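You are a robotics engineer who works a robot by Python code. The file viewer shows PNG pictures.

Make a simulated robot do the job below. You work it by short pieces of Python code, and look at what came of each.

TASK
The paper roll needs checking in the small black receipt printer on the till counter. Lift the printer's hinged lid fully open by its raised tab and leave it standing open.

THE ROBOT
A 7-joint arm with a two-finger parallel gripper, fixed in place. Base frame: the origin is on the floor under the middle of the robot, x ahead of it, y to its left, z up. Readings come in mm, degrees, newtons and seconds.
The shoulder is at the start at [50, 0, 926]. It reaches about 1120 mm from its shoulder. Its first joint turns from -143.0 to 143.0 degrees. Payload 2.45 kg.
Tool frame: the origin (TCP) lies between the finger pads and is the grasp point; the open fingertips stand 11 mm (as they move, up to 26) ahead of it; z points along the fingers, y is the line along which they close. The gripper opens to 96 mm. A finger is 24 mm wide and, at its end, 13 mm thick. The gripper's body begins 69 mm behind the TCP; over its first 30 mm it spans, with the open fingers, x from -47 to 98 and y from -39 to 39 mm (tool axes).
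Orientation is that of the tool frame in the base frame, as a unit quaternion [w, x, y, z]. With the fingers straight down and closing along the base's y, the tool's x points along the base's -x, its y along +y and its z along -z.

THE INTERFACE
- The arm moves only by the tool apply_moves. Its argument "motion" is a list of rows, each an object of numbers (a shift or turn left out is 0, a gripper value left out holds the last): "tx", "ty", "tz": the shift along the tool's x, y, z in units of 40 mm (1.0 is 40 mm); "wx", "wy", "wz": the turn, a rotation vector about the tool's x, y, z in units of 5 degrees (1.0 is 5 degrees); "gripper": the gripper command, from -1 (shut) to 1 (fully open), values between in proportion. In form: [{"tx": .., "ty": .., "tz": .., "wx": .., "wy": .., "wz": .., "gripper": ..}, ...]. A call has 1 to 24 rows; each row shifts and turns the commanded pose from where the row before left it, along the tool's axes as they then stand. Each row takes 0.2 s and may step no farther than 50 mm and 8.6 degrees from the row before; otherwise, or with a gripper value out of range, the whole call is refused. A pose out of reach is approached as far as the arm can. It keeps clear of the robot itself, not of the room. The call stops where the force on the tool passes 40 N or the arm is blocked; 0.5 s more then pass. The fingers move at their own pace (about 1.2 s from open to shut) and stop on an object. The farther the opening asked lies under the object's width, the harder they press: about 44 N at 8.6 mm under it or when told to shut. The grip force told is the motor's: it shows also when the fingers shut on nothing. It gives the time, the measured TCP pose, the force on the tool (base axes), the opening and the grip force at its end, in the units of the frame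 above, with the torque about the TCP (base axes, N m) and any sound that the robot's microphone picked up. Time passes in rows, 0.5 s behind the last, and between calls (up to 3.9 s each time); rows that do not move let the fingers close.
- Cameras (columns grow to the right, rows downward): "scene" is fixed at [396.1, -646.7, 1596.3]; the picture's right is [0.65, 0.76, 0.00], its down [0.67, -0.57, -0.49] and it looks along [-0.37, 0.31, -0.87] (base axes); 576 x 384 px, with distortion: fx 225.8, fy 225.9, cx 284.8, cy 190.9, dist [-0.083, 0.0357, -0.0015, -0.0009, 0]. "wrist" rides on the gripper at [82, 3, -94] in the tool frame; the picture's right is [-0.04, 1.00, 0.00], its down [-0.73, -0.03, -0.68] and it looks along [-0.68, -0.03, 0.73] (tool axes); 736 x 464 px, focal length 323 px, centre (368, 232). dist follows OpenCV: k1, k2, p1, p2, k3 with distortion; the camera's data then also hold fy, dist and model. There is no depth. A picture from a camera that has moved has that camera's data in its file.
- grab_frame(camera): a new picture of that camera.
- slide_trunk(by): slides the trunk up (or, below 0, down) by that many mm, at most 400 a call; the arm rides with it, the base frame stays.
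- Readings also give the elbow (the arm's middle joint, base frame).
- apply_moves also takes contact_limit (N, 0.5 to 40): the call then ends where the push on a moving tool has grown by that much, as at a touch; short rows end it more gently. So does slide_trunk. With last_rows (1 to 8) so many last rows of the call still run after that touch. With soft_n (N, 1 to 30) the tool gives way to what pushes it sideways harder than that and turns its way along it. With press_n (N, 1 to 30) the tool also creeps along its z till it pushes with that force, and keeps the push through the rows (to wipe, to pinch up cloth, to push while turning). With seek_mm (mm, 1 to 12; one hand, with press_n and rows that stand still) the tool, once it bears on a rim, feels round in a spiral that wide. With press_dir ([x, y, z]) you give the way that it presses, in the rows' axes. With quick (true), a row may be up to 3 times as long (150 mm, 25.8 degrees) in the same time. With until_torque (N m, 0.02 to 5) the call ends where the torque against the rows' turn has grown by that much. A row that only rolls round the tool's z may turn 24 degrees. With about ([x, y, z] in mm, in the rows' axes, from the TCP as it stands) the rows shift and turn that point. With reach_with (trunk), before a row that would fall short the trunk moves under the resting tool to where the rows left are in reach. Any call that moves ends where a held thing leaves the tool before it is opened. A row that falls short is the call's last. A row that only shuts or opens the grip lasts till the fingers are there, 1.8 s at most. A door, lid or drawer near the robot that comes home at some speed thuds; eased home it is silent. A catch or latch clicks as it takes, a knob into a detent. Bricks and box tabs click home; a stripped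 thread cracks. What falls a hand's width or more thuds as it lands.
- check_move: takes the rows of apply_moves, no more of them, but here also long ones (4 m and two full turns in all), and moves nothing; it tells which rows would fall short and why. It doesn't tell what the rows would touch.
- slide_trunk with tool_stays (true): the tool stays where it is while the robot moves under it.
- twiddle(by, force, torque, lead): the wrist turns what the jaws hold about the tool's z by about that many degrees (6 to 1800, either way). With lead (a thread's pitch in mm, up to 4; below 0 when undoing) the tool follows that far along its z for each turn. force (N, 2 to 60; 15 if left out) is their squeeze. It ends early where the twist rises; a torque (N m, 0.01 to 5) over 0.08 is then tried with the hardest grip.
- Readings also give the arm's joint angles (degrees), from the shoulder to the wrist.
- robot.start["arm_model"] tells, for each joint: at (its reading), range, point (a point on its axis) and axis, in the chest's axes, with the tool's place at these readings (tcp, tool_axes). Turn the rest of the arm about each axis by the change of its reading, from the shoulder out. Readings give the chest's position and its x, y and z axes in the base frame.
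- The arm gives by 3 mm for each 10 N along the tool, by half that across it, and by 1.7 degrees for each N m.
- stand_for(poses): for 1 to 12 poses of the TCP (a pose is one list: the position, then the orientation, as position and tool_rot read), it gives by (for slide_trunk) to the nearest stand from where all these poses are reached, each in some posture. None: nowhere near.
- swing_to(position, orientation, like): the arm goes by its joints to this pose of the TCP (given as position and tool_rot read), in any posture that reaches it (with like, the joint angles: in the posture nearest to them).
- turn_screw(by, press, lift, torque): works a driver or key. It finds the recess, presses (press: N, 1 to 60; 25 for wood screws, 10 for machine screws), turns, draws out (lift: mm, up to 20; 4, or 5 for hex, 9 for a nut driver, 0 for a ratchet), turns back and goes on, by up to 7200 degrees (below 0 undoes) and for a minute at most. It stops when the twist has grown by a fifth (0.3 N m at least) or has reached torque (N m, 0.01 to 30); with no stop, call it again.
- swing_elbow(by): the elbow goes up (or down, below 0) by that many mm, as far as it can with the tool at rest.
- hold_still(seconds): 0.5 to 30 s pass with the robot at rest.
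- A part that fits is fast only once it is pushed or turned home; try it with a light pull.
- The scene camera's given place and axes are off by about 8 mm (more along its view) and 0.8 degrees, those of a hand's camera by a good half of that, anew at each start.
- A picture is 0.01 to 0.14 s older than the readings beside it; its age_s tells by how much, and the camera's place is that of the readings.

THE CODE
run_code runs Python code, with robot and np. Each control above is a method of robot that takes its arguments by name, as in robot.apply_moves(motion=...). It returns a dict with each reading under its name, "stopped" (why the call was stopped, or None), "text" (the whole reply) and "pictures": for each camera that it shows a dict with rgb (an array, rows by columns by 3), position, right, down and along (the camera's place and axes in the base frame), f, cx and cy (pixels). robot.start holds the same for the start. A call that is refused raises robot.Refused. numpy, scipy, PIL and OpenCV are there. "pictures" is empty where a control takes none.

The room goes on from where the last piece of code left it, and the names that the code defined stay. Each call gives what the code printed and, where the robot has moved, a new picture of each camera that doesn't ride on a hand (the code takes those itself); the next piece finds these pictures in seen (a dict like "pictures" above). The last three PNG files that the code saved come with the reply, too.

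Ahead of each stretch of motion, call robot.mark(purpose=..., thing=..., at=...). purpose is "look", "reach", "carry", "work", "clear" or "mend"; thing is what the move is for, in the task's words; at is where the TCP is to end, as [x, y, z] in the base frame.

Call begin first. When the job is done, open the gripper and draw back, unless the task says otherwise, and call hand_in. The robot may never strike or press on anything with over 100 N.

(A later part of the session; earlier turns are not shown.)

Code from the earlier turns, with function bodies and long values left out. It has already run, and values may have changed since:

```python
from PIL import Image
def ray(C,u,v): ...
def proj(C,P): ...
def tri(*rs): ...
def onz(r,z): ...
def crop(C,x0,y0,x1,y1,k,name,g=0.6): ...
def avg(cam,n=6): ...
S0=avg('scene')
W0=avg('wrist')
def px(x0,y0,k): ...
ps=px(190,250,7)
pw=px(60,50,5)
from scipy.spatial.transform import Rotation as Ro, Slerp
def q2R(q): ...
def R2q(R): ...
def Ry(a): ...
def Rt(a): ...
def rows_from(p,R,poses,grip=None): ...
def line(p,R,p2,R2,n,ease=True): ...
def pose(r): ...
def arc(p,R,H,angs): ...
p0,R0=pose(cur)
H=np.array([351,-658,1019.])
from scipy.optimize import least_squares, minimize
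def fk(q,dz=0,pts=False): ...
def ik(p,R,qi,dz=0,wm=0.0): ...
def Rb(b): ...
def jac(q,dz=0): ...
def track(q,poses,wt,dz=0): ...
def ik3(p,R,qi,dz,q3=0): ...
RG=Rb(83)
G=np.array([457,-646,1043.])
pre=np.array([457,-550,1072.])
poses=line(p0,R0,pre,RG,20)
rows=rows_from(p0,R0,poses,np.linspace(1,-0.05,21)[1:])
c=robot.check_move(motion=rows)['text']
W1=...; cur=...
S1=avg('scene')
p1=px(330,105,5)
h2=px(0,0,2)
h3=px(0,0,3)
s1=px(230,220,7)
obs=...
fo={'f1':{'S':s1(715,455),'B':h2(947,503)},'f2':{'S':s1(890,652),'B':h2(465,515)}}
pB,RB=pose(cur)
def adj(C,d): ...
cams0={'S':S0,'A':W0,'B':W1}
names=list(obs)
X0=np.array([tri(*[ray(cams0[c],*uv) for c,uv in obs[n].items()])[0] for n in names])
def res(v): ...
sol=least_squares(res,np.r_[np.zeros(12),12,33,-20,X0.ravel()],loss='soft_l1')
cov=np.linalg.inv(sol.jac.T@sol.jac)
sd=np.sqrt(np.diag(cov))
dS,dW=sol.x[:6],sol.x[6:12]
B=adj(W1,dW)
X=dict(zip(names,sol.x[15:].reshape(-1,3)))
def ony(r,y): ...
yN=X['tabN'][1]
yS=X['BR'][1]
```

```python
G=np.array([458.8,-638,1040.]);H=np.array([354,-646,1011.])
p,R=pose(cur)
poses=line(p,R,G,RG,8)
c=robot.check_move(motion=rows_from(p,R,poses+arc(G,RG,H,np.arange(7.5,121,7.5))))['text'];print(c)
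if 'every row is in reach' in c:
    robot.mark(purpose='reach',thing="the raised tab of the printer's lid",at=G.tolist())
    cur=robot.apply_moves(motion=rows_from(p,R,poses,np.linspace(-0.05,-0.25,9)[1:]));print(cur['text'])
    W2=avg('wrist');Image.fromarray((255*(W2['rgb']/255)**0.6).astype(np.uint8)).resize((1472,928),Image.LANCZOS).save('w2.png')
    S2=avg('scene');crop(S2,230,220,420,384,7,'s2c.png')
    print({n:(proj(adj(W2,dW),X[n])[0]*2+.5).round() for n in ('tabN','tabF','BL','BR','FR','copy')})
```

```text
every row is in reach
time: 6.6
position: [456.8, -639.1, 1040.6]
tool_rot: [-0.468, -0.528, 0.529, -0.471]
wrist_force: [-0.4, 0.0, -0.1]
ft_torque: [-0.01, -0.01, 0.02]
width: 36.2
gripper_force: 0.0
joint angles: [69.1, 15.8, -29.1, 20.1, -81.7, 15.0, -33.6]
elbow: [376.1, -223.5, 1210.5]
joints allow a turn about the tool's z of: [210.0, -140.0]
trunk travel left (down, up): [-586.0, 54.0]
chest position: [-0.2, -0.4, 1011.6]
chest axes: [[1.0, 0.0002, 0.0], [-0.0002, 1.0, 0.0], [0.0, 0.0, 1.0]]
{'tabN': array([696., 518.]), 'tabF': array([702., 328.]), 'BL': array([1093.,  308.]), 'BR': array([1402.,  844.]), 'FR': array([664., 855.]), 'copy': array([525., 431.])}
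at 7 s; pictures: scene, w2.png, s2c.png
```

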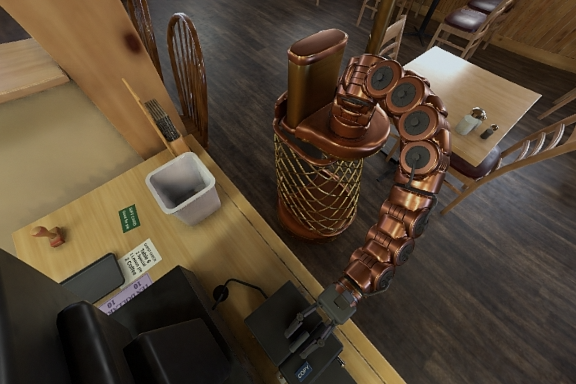

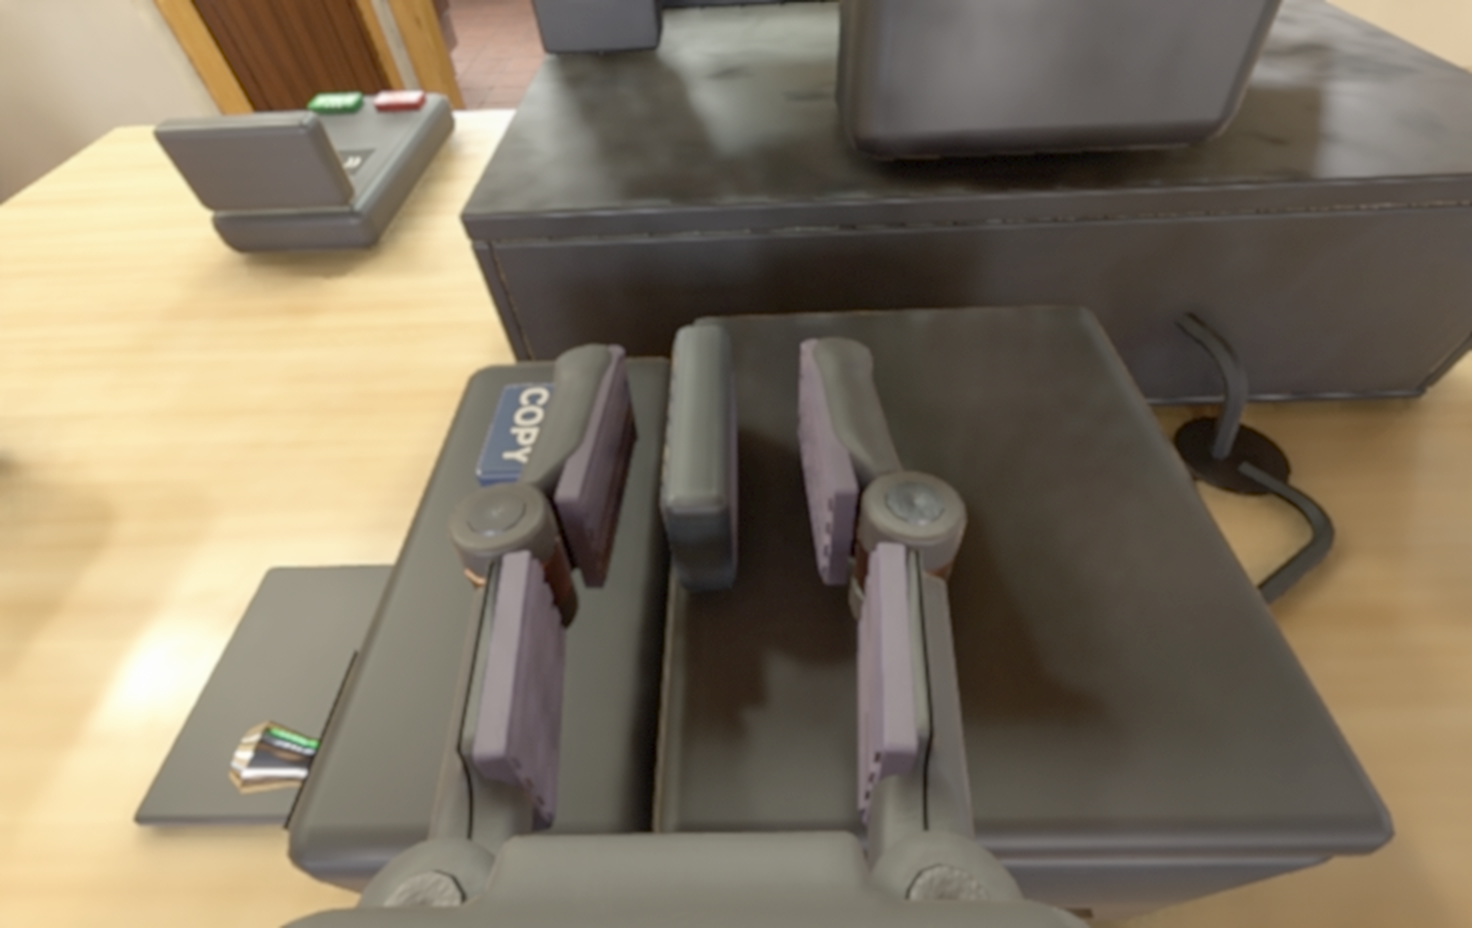

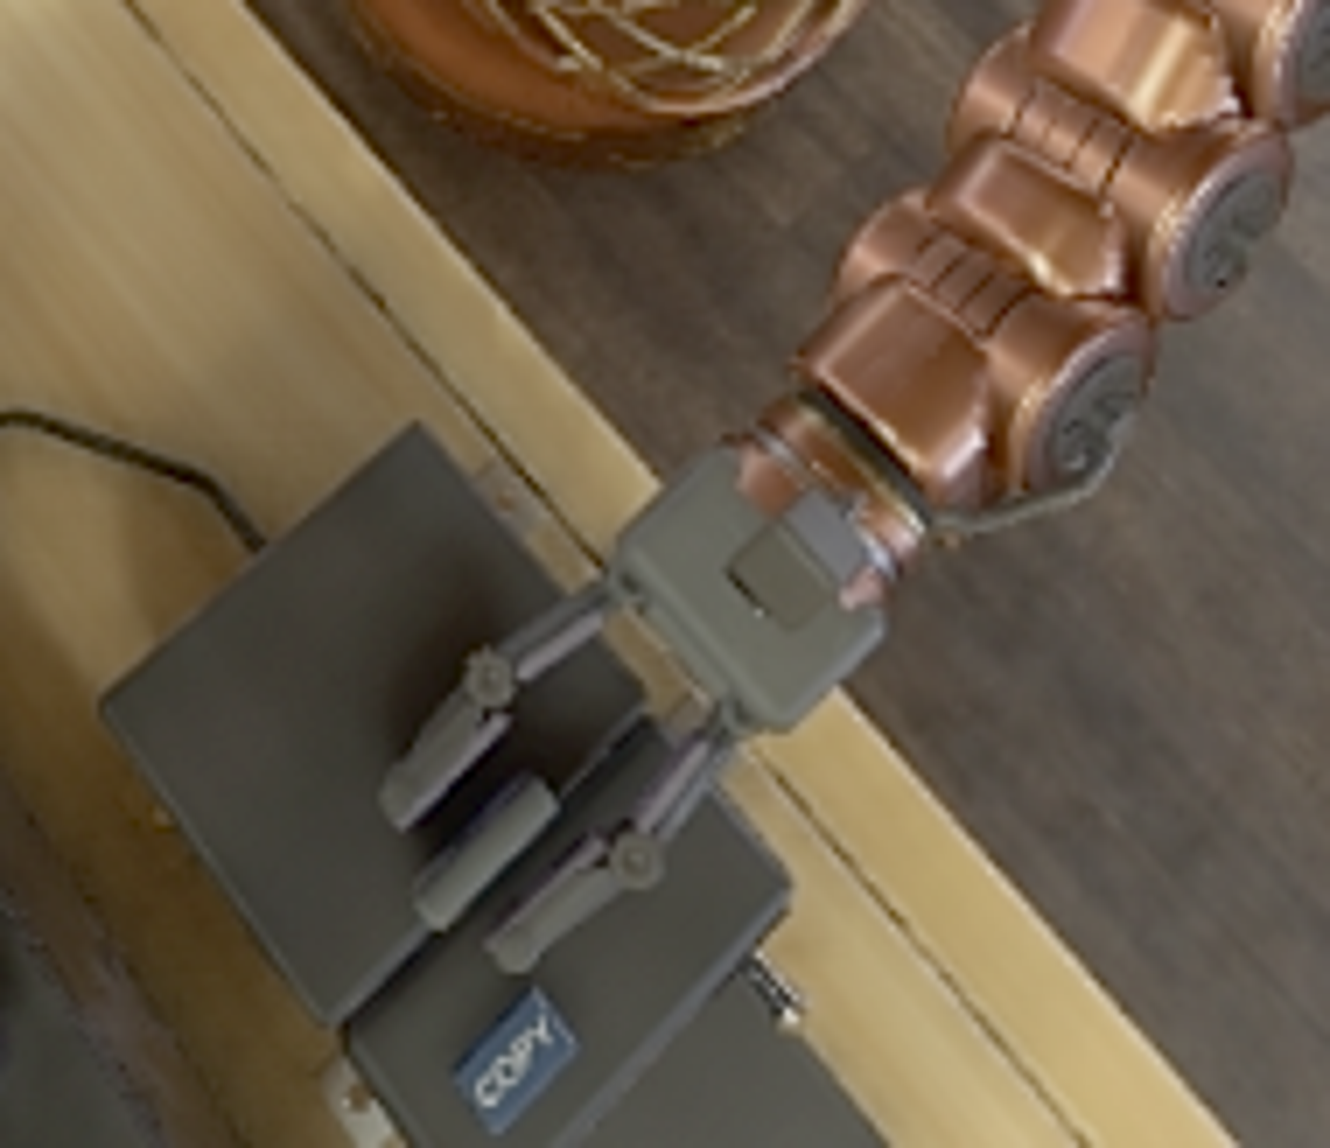

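```python
robot.mark(purpose='reach',thing="the raised tab of the printer's lid",at=[458.6,-639,1040.5])
cur=robot.apply_moves(motion=[{'ty':-1.7/40,'gripper':-0.45},{'gripper':-1}]);print(cur['text'])
W3=avg('wrist');Image.fromarray((255*(W3['rgb']/255)**0.6).astype(np.uint8)).resize((1472,928),Image.LANCZOS).save('w3.png')
crop(W2,560,340,736,464,7,'w2c.png',0.5)
crop(W0,100,135,250,200,9,'w0h.png',0.45)
```

```text
time: 7.8
position: [459.7, -638.4, 1039.6]
tool_rot: [-0.469, -0.527, 0.529, -0.471]
wrist_force: [2.0, -1.0, -0.2]
ft_torque: [0.51, 0.17, 0.0]
width: 11.7
gripper_force: 43.7
joint angles: [68.8, 15.9, -29.0, 20.0, -81.6, 15.1, -34.0]
elbow: [377.8, -224.9, 1211.8]
joints allow a turn about the tool's z of: [210.0, -140.0]
trunk travel left (down, up): [-586.0, 54.0]
chest position: [-0.1, -0.5, 1011.6]
chest axes: [[1.0, 0.0001, -0.0001], [-0.0001, 1.0, 0.0001], [0.0001, -0.0001, 1.0]]
at 8 s; pictures: scene, w3.png, w2c.png, w0h.png
```

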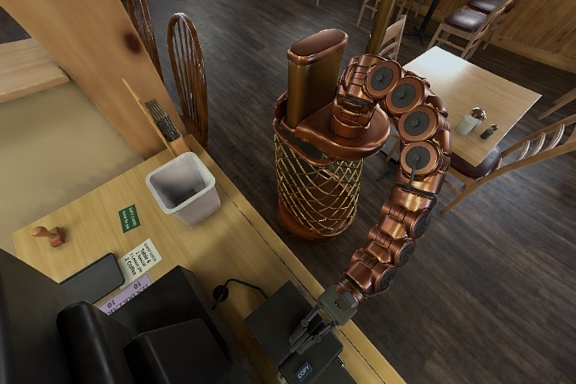

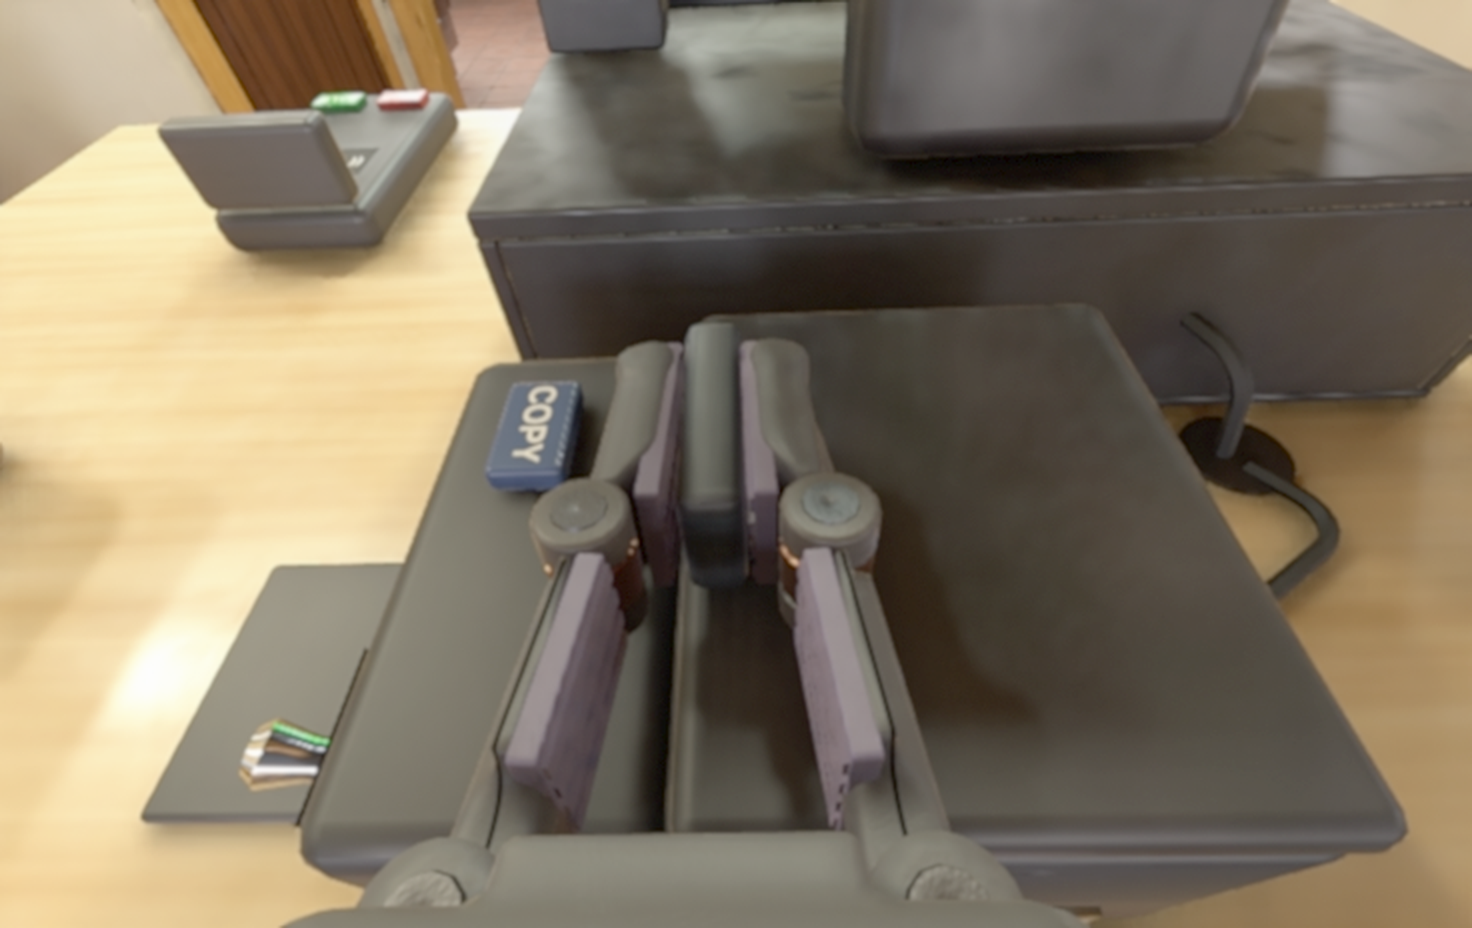

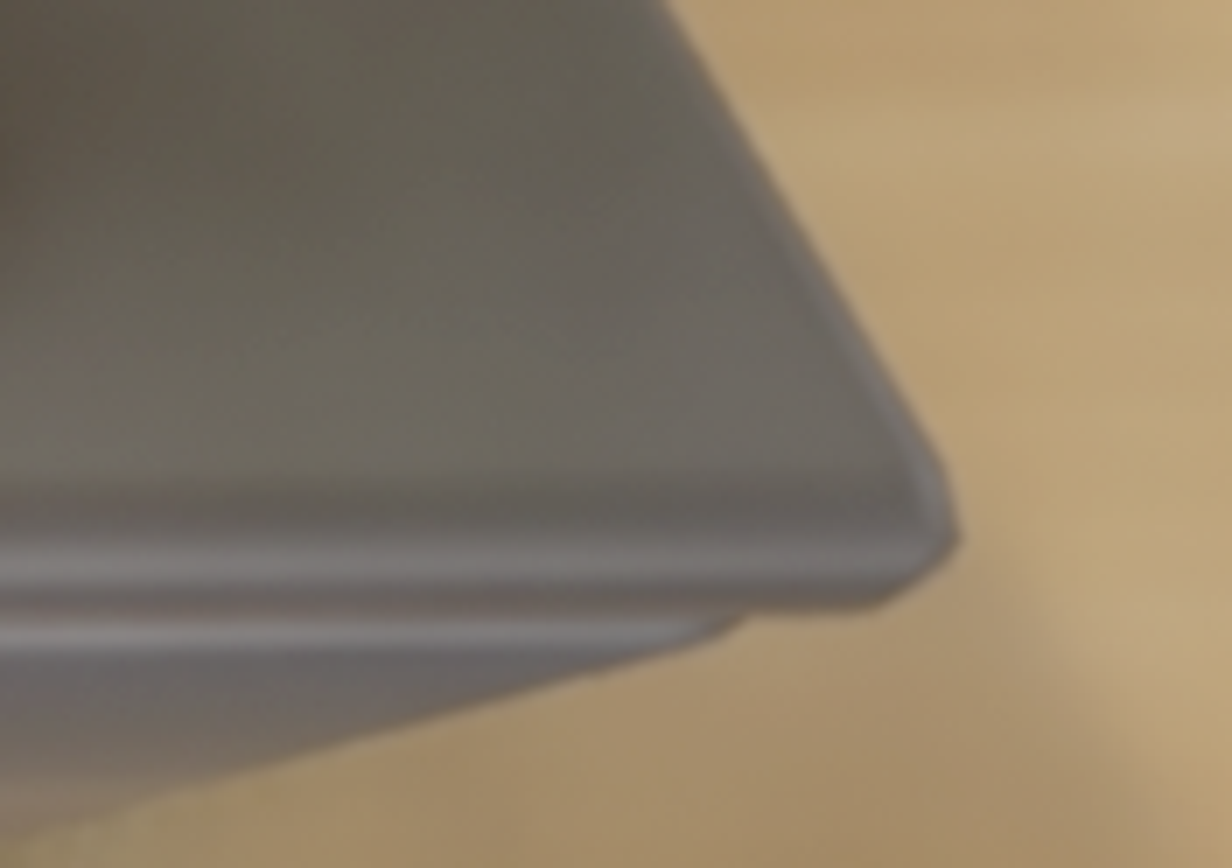

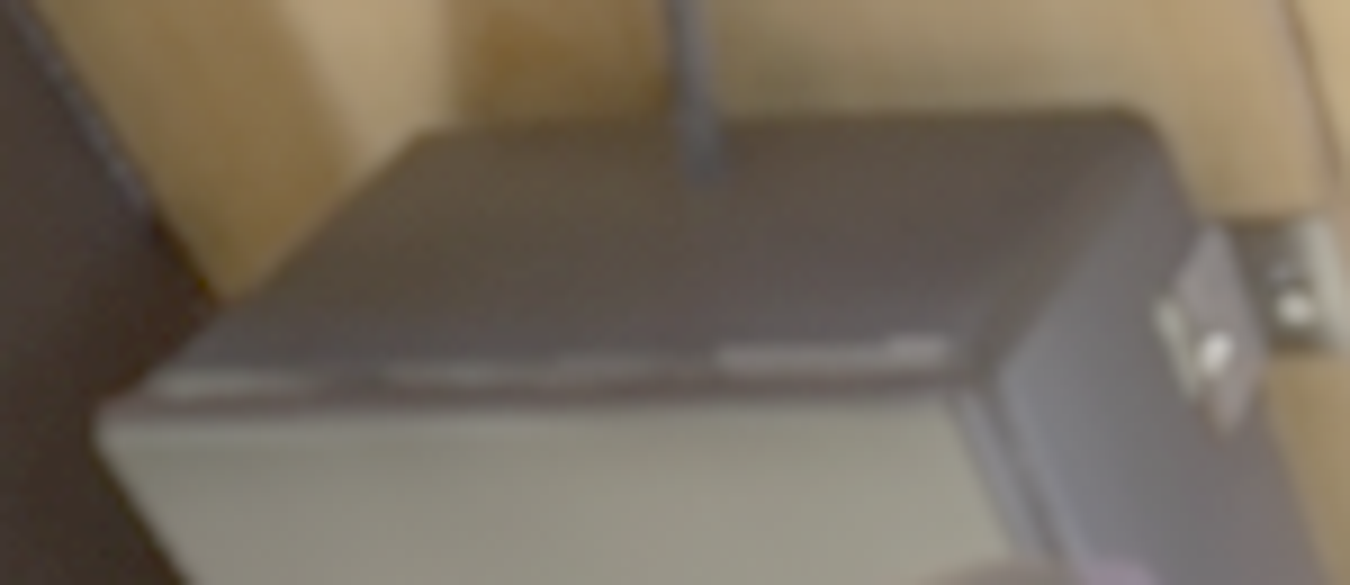

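```python
H=np.array([352.5,-646,1013.])
Gp,GR=pose(cur)
robot.mark(purpose='work',thing="the printer's hinged lid, by its raised tab",at=arc(Gp,GR,H,[105])[0][0].round().tolist())
poses=arc(Gp,GR,H,[3,8,14,20,26,32,38,44,50])
cur=robot.apply_moves(motion=rows_from(Gp,GR,poses),contact_limit=22);print(cur['text']);print(poses[-1][0])
def ang(r): return np.degrees((pose(r)[1]*GR.inv()).as_rotvec()).round(1)
print(ang(cur))
def show(n):
    W=avg('wrist',3);Image.fromarray((255*(W['rgb']/255)**0.6).astype(np.uint8)).resize((1472,928),Image.LANCZOS).save(n);return W
W4=show('w4.png')
```

```text
time: 12.4
position: [399.7, -638.1, 1111.8]
tool_rot: [-0.208, -0.282, 0.677, -0.647]
wrist_force: [-1.4, 3.6, 3.7]
ft_torque: [-0.17, 0.28, -0.04]
width: 11.7
gripper_force: 43.7
joint angles: [69.0, 11.0, -29.8, 24.8, -103.4, 11.1, 40.9]
elbow: [346.5, -201.8, 1256.1]
joints allow a turn about the tool's z of: [130.0, -210.0]
trunk travel left (down, up): [-586.0, 54.0]
chest position: [-0.7, -0.5, 1013.9]
chest axes: [[1.0, -0.0004, 0.0002], [0.0004, 1.0, -0.0002], [-0.0002, 0.0002, 1.0]]
[ 401.03004957 -638.4        1112.21811472]
[ -0.1 -49.1  -0.3]
at 12 s; pictures: scene, w4.png
```

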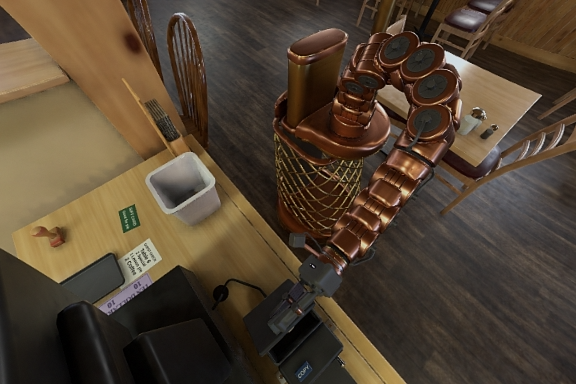

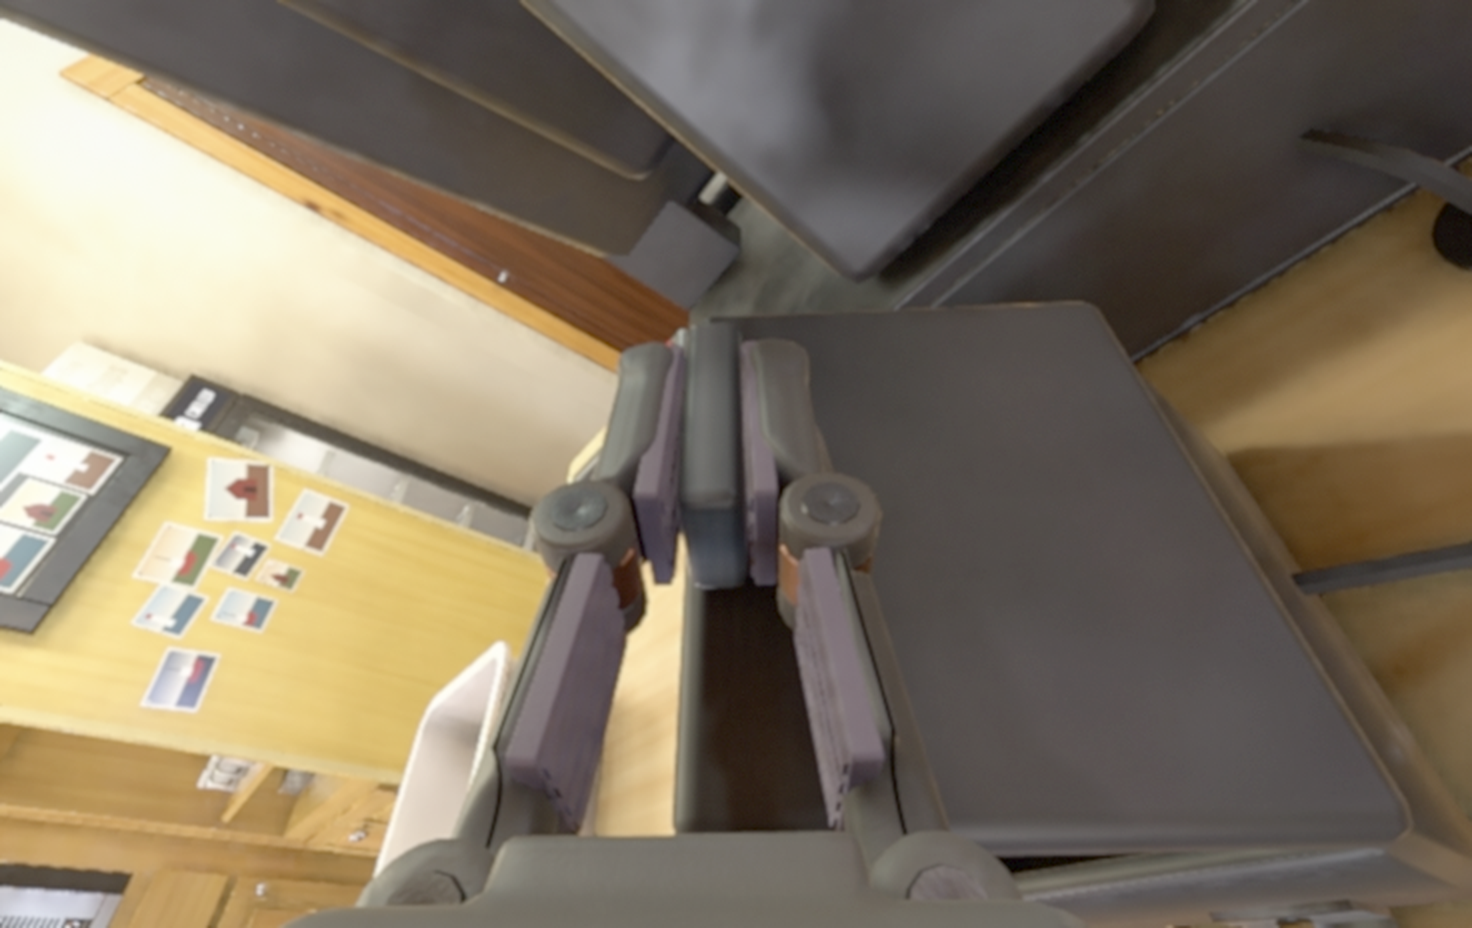

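```python
pl,Rl=poses[-1]
angs=[56,62,68,74,80,85,89]+list(np.arange(92,123,3))
poses=arc(Gp,GR,H,angs)
rows=rows_from(pl,Rl,poses)
c=robot.check_move(motion=rows)['text'];print(c)
if 'every row is in reach' in c:
    cur=robot.apply_moves(motion=rows,contact_limit=8);print(cur['text'])
    def pang(r):
        a=pose(r)[0]-H;b=Gp-H
        return np.degrees(np.arctan2(a[2],a[0])-np.arctan2(b[2],b[0])).round(1),np.hypot(a[0],a[2]).round(1),np.hypot(b[0],b[2]).round(1)
    print(ang(cur),pang(cur))
    W5=show('w5.png');S5=avg('scene');crop(S5,190,220,380,384,7,'s5c.png')
```

```text
every row is in reach
time: 14.9
position: [358.2, -638.8, 1123.1]
tool_rot: [-0.079, -0.157, 0.704, -0.688]
wrist_force: [0.0, -0.9, 2.1]
ft_torque: [-0.06, 0.1, -0.04]
width: 11.7
gripper_force: 43.8
joint angles: [72.6, 9.4, -34.9, 26.7, -115.2, 10.4, 82.9]
elbow: [329.9, -186.7, 1243.6]
joints allow a turn about the tool's z of: [140.0, -250.0]
trunk travel left (down, up): [-589.0, 51.0]
chest position: [-0.5, -0.7, 1013.7]
chest axes: [[1.0, 0.0002, 0.0001], [-0.0002, 1.0, 0.0], [-0.0001, 0.0, 1.0]]
stopped in row 5: the force on the tool changed by as much as was asked; the commanded pose now lies on the row's line, as far along as the tool got
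[ -0.  -70.5  -0.3] (np.float64(73.1), np.float64(110.2), np.float64(110.5))
at 15 s; pictures: scene, w5.png, s5c.png
```

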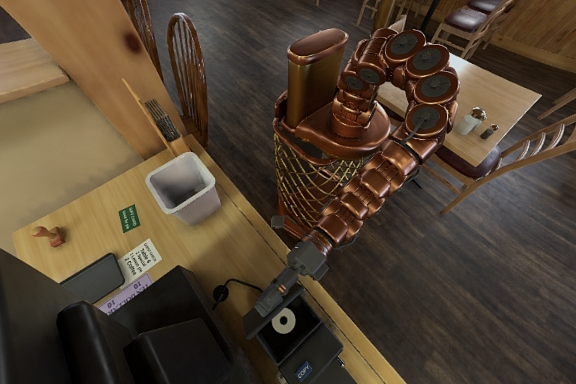

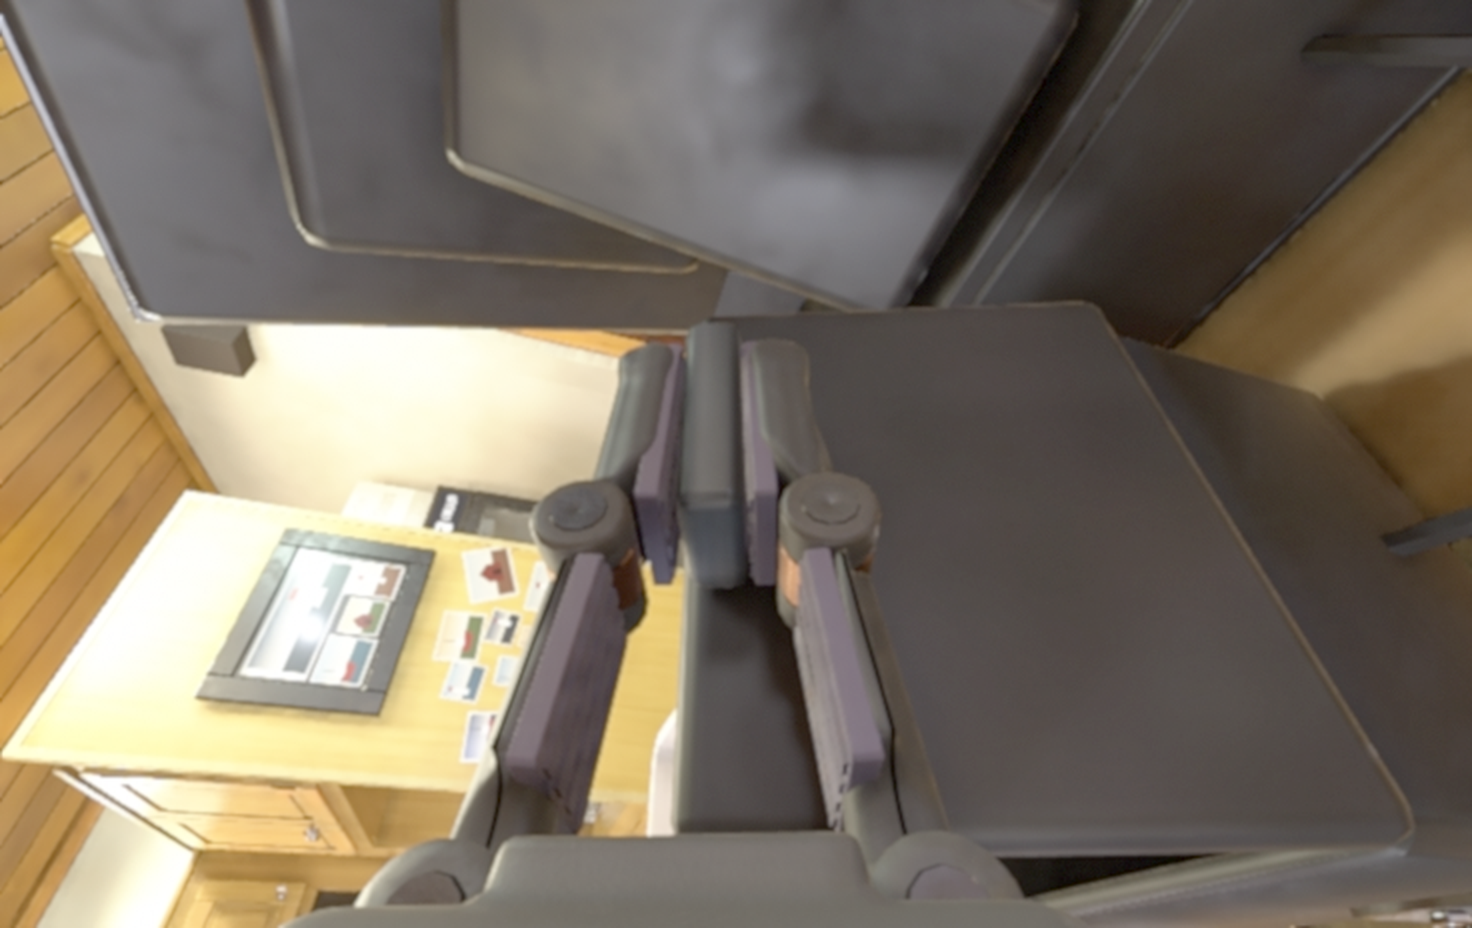

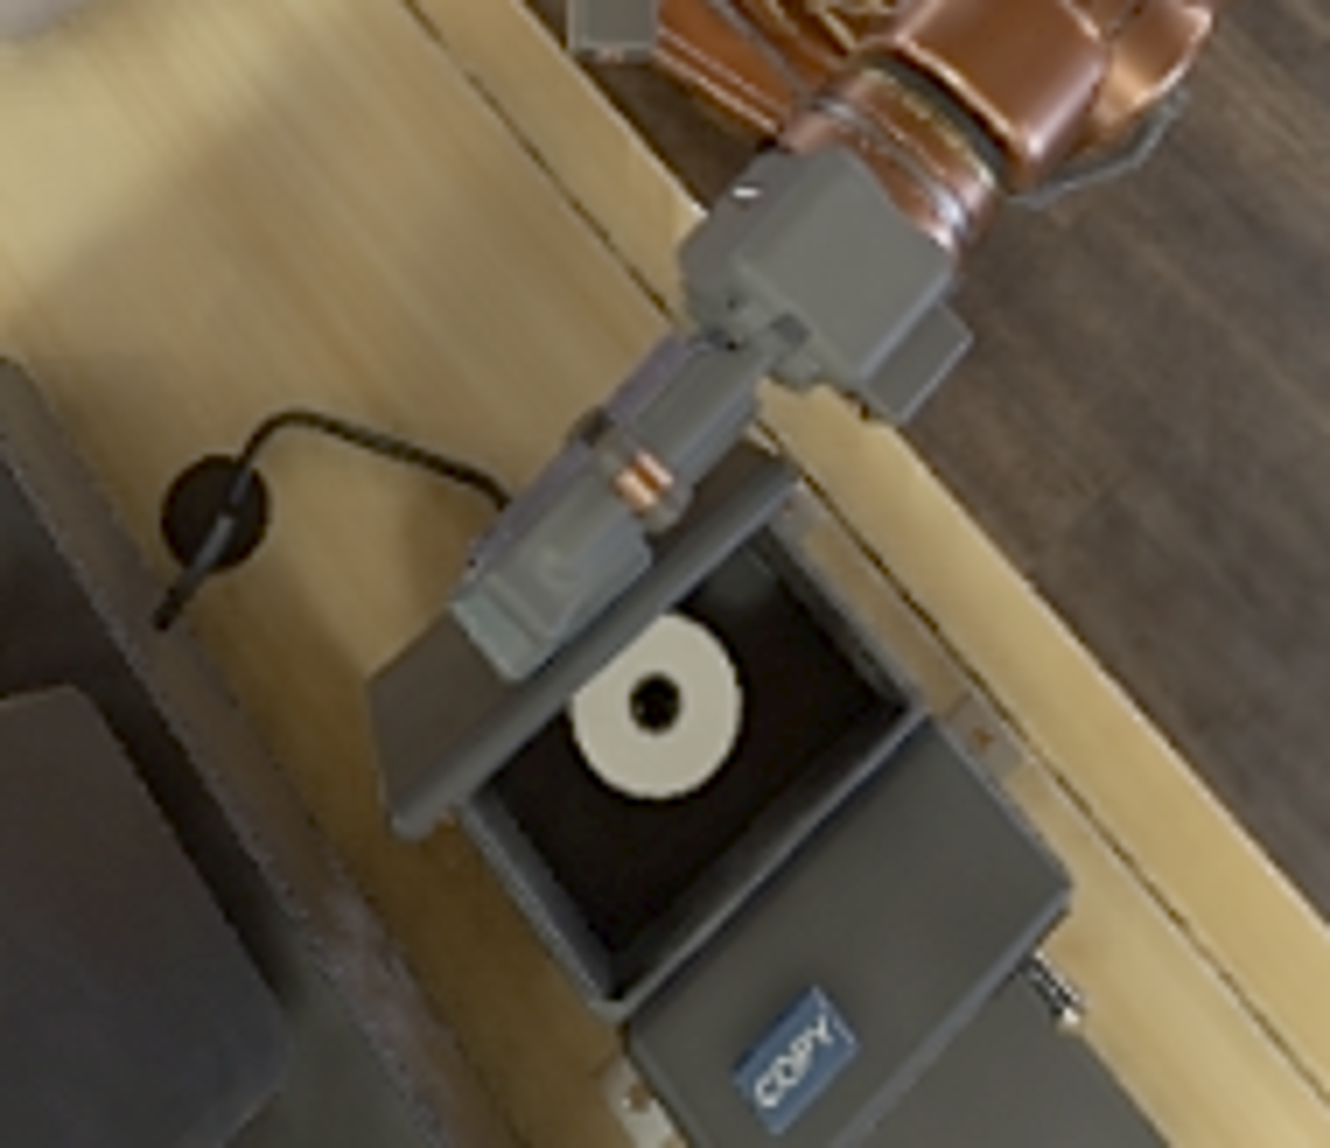

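```python
H=np.array([350.2,-646,1009.8])
pl,Rl=pose(cur);a0=70.5
angs=np.array([74,78,82,86,90]+list(np.arange(93,124,3)))
poses=arc(pl,Rl,H,angs-a0)
rows=rows_from(pl,Rl,poses)
c=robot.check_move(motion=rows)['text'];print(c)
if 'every row is in reach' in c:
    cur=robot.apply_moves(motion=rows,contact_limit=14);print(cur['text'])
    print(ang(cur),pang(cur))
    W6=show('w6.png');S6=avg('scene');crop(S6,190,220,380,384,7,'s6c.png')
```

```text
every row is in reach
time: 18.4
position: [300.4, -638.3, 1112.5]
tool_rot: [-0.112, -0.02, -0.693, 0.712]
wrist_force: [1.4, -0.5, 2.3]
ft_torque: [-0.01, 0.52, 0.54]
width: 12.4
gripper_force: 44.0
joint angles: [65.5, 10.7, -22.2, 31.5, -135.9, 19.3, 118.1]
elbow: [302.4, -227.8, 1266.7]
joints allow a turn about the tool's z of: [90.0, -300.0]
trunk travel left (down, up): [-589.0, 51.0]
chest position: [-0.5, -0.6, 1013.8]
chest axes: [[1.0, -0.0002, -0.0001], [0.0002, 1.0, -0.0001], [0.0001, 0.0001, 1.0]]
stopped in row 11: the force on the tool changed by as much as was asked; the commanded pose now lies on the row's line, as far along as the tool got
[  -0.1 -100.5    1.4] (np.float64(100.6), np.float64(114.1), np.float64(113.5))
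at 18 s; pictures: scene, w6.png, s6c.png
```

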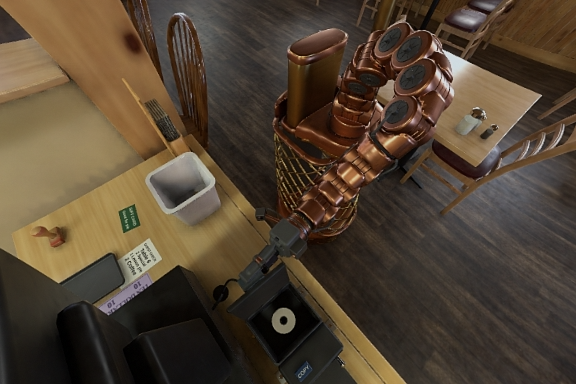

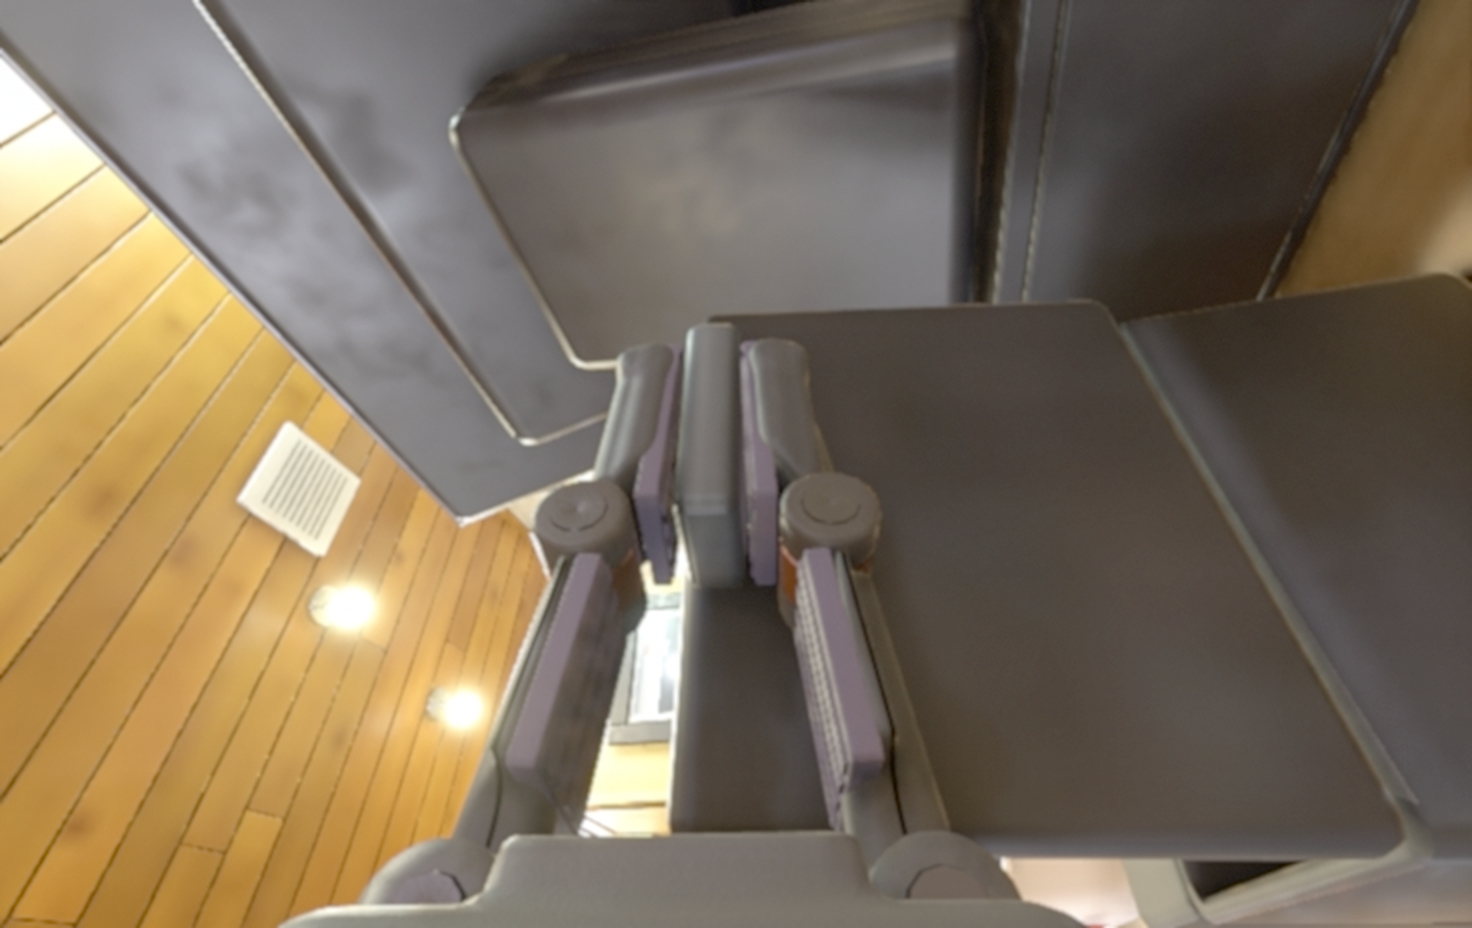

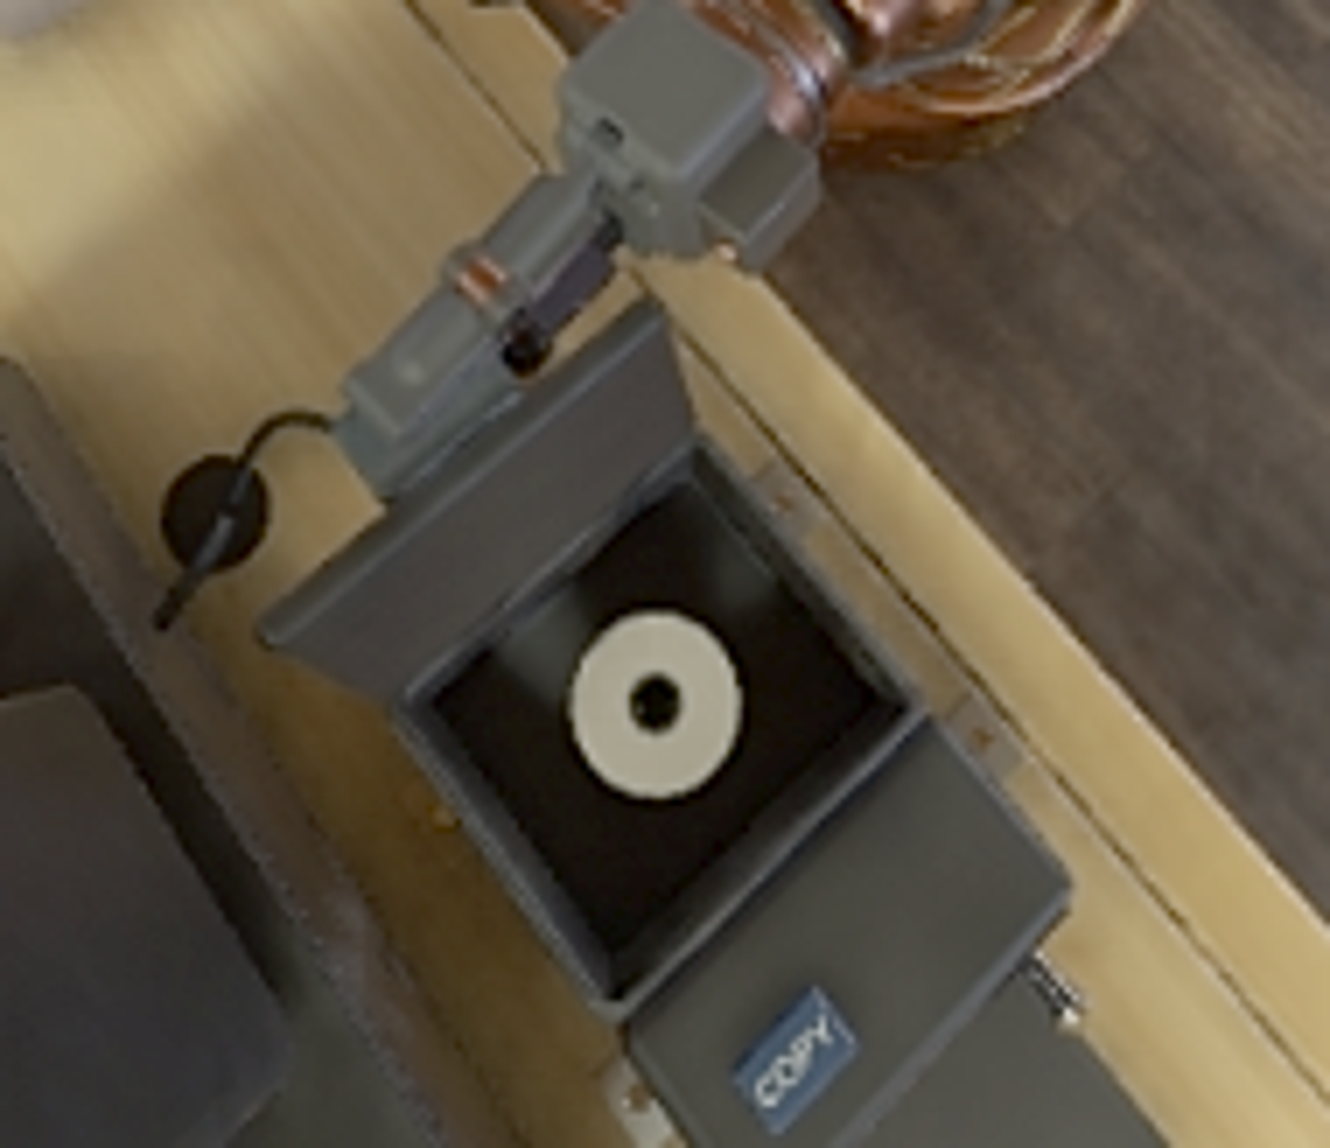

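```python
pl,Rl=pose(cur)
poses=arc(pl,Rl,H,[0.75,1.5])
robot.mark(purpose='work',thing="the printer's hinged lid, home against its open stop",at=poses[-1][0].round().tolist())
cur=robot.apply_moves(motion=rows_from(pl,Rl,poses));print(cur['text']);print(poses[-1][0],ang(cur),pang(cur))
S7=avg('scene');crop(S7,190,220,380,384,7,'s7c.png')
```

```text
time: 19.0
position: [300.3, -638.3, 1112.4]
tool_rot: [-0.114, -0.021, -0.692, 0.713]
wrist_force: [6.3, -2.3, 5.9]
ft_torque: [-0.18, 1.01, 0.46]
width: 12.4
gripper_force: 43.9
joint angles: [65.4, 10.7, -22.0, 31.5, -136.0, 19.5, 118.3]
elbow: [301.2, -229.7, 1265.1]
joints allow a turn about the tool's z of: [90.0, -300.0]
trunk travel left (down, up): [-589.0, 51.0]
chest position: [-0.2, -0.7, 1013.9]
chest axes: [[1.0, 0.0001, -0.0003], [-0.0001, 1.0, 0.0], [0.0003, 0.0, 1.0]]
[ 297.72869262 -638.3        1111.16119525] [  -0.1 -100.8    1.6] (np.float64(100.7), np.float64(114.1), np.float64(113.5))
at 19 s; pictures: scene, s7c.png
```

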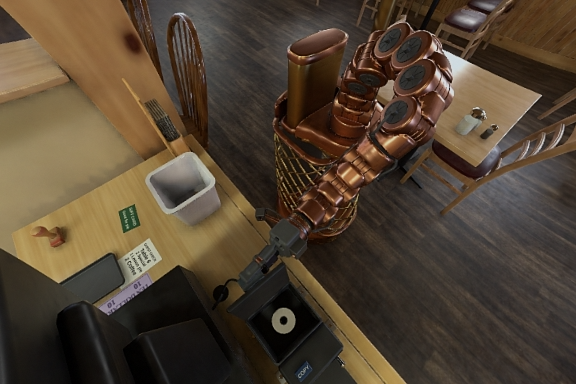

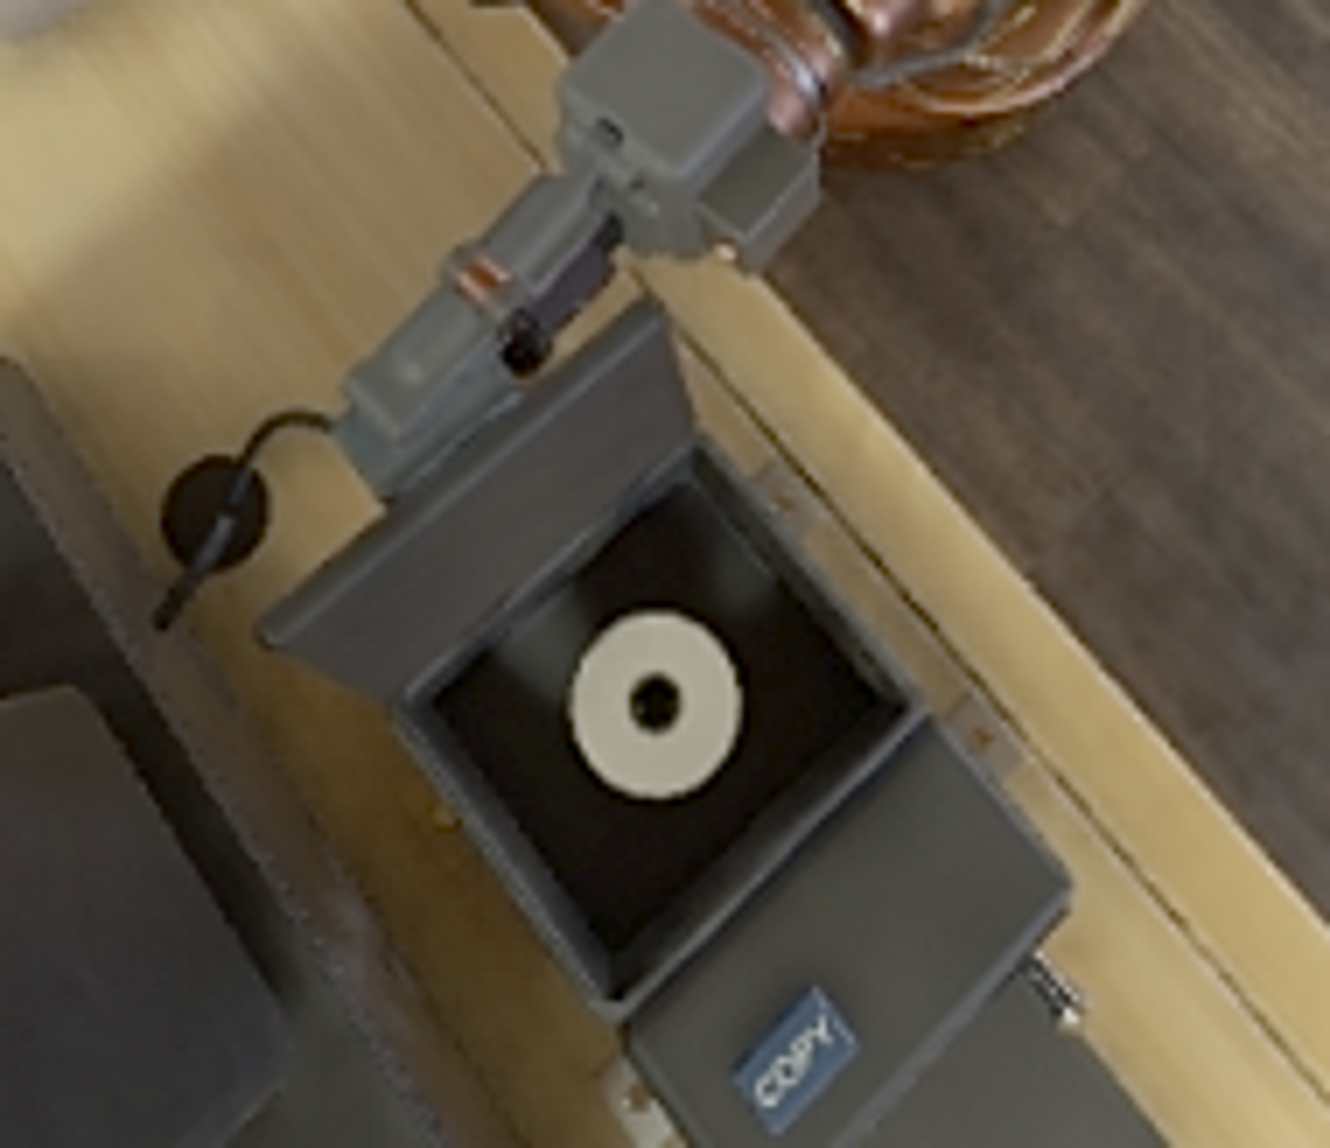

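```python
pl,Rl=pose(cur)
steps=[8,18,28,32,32,22,10];gs=[0,0.1,0.3,0.6,1,1,1]
rows=[{'gripper':-0.1}]+[{'tz':-s/40,'tx':0.08*s/40,'gripper':g} for s,g in zip(steps,gs)]
c=robot.check_move(motion=rows)['text'];print(c)
if 'every row is in reach' in c:
    robot.mark(purpose='clear',thing="the printer's lid, left standing open",at=(pl+Rl.apply([12,0,-150])).round().tolist())
    cur=robot.apply_moves(motion=rows);print(cur['text'])
    W8=show('w8.png');S8=avg('scene');crop(S8,190,220,380,384,7,'s8c.png')
    for a in (95,100,105):
        print(a,[((proj(adj(S8,dS),H+Ry(a).apply(X[n]-H))[0]-[190,220]+.5)*7).round() for n in ('FL','FR')])
```

```text
would fall short: row 5, 6, 7, 8 (row 5: joint 4 at its end (1 is at the shoulder); short by 6.0 mm and 0.0 degrees; the last pose is in reach with the trunk moved by -200.0 mm; with reach_with the robot looks for a place from which the rows are in reach)
at 19 s; pictures: scene
```

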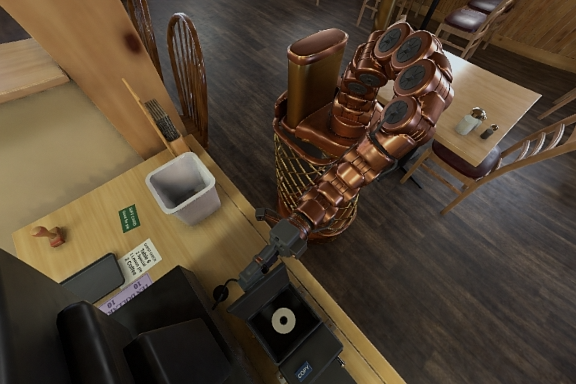

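```python
offs=[(-4,9,0),(-16,26,-2),(-32,44,3),(-44,55,28),(-50,61,62),(-53,65,98),(-54,67,122),(-54,68,132)]
poses=[(pl+np.array(o),Rl) for o in offs]
rows=[{'gripper':-0.1}]+rows_from(pl,Rl,poses,[0,0.2,0.5,0.8,1,1,1,1])
c=robot.check_move(motion=rows)['text'];print(c)
if 'every row is in reach' in c:
    robot.mark(purpose='clear',thing="the printer's lid, left standing open",at=poses[-1][0].round().tolist())
    cur=robot.apply_moves(motion=rows);print(cur['text'])
    W8=show('w8.png');S8=avg('scene');crop(S8,190,220,380,384,7,'s8c.png')
    Image.fromarray(S8['rgb']).resize((1728,1152),Image.LANCZOS).save('s8.png')
    for a in (95,100,105):
        print(a,[((proj(adj(S8,dS),H+Ry(a).apply(X[n]-H))[0]-[190,220]+.5)*7).round() for n in ('FL','FR')])
```

```text
every row is in reach
time: 22.5
position: [237.7, -570.6, 1239.9]
tool_rot: [-0.123, -0.038, -0.693, 0.71]
wrist_force: [-0.7, 0.2, -0.6]
ft_torque: [0.01, -0.01, 0.01]
width: 96.0
gripper_force: 0.1
joint angles: [62.8, 2.3, -20.5, 35.1, -150.4, 15.7, 125.2]
elbow: [245.3, -133.0, 1365.0]
joints allow a turn about the tool's z of: [110.0, -330.0]
trunk travel left (down, up): [-589.0, 51.0]
chest position: [-0.6, -0.7, 1014.1]
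chest axes: [[1.0, 0.0001, 0.0001], [-0.0001, 1.0, 0.0], [-0.0001, 0.0, 1.0]]
95 [array([272., 637.]), array([667., 320.])]
100 [array([253., 607.]), array([645., 296.])]
105 [array([236., 578.]), array([624., 272.])]
at 22 s; pictures: scene, w8.png, s8c.png, s8.png
```

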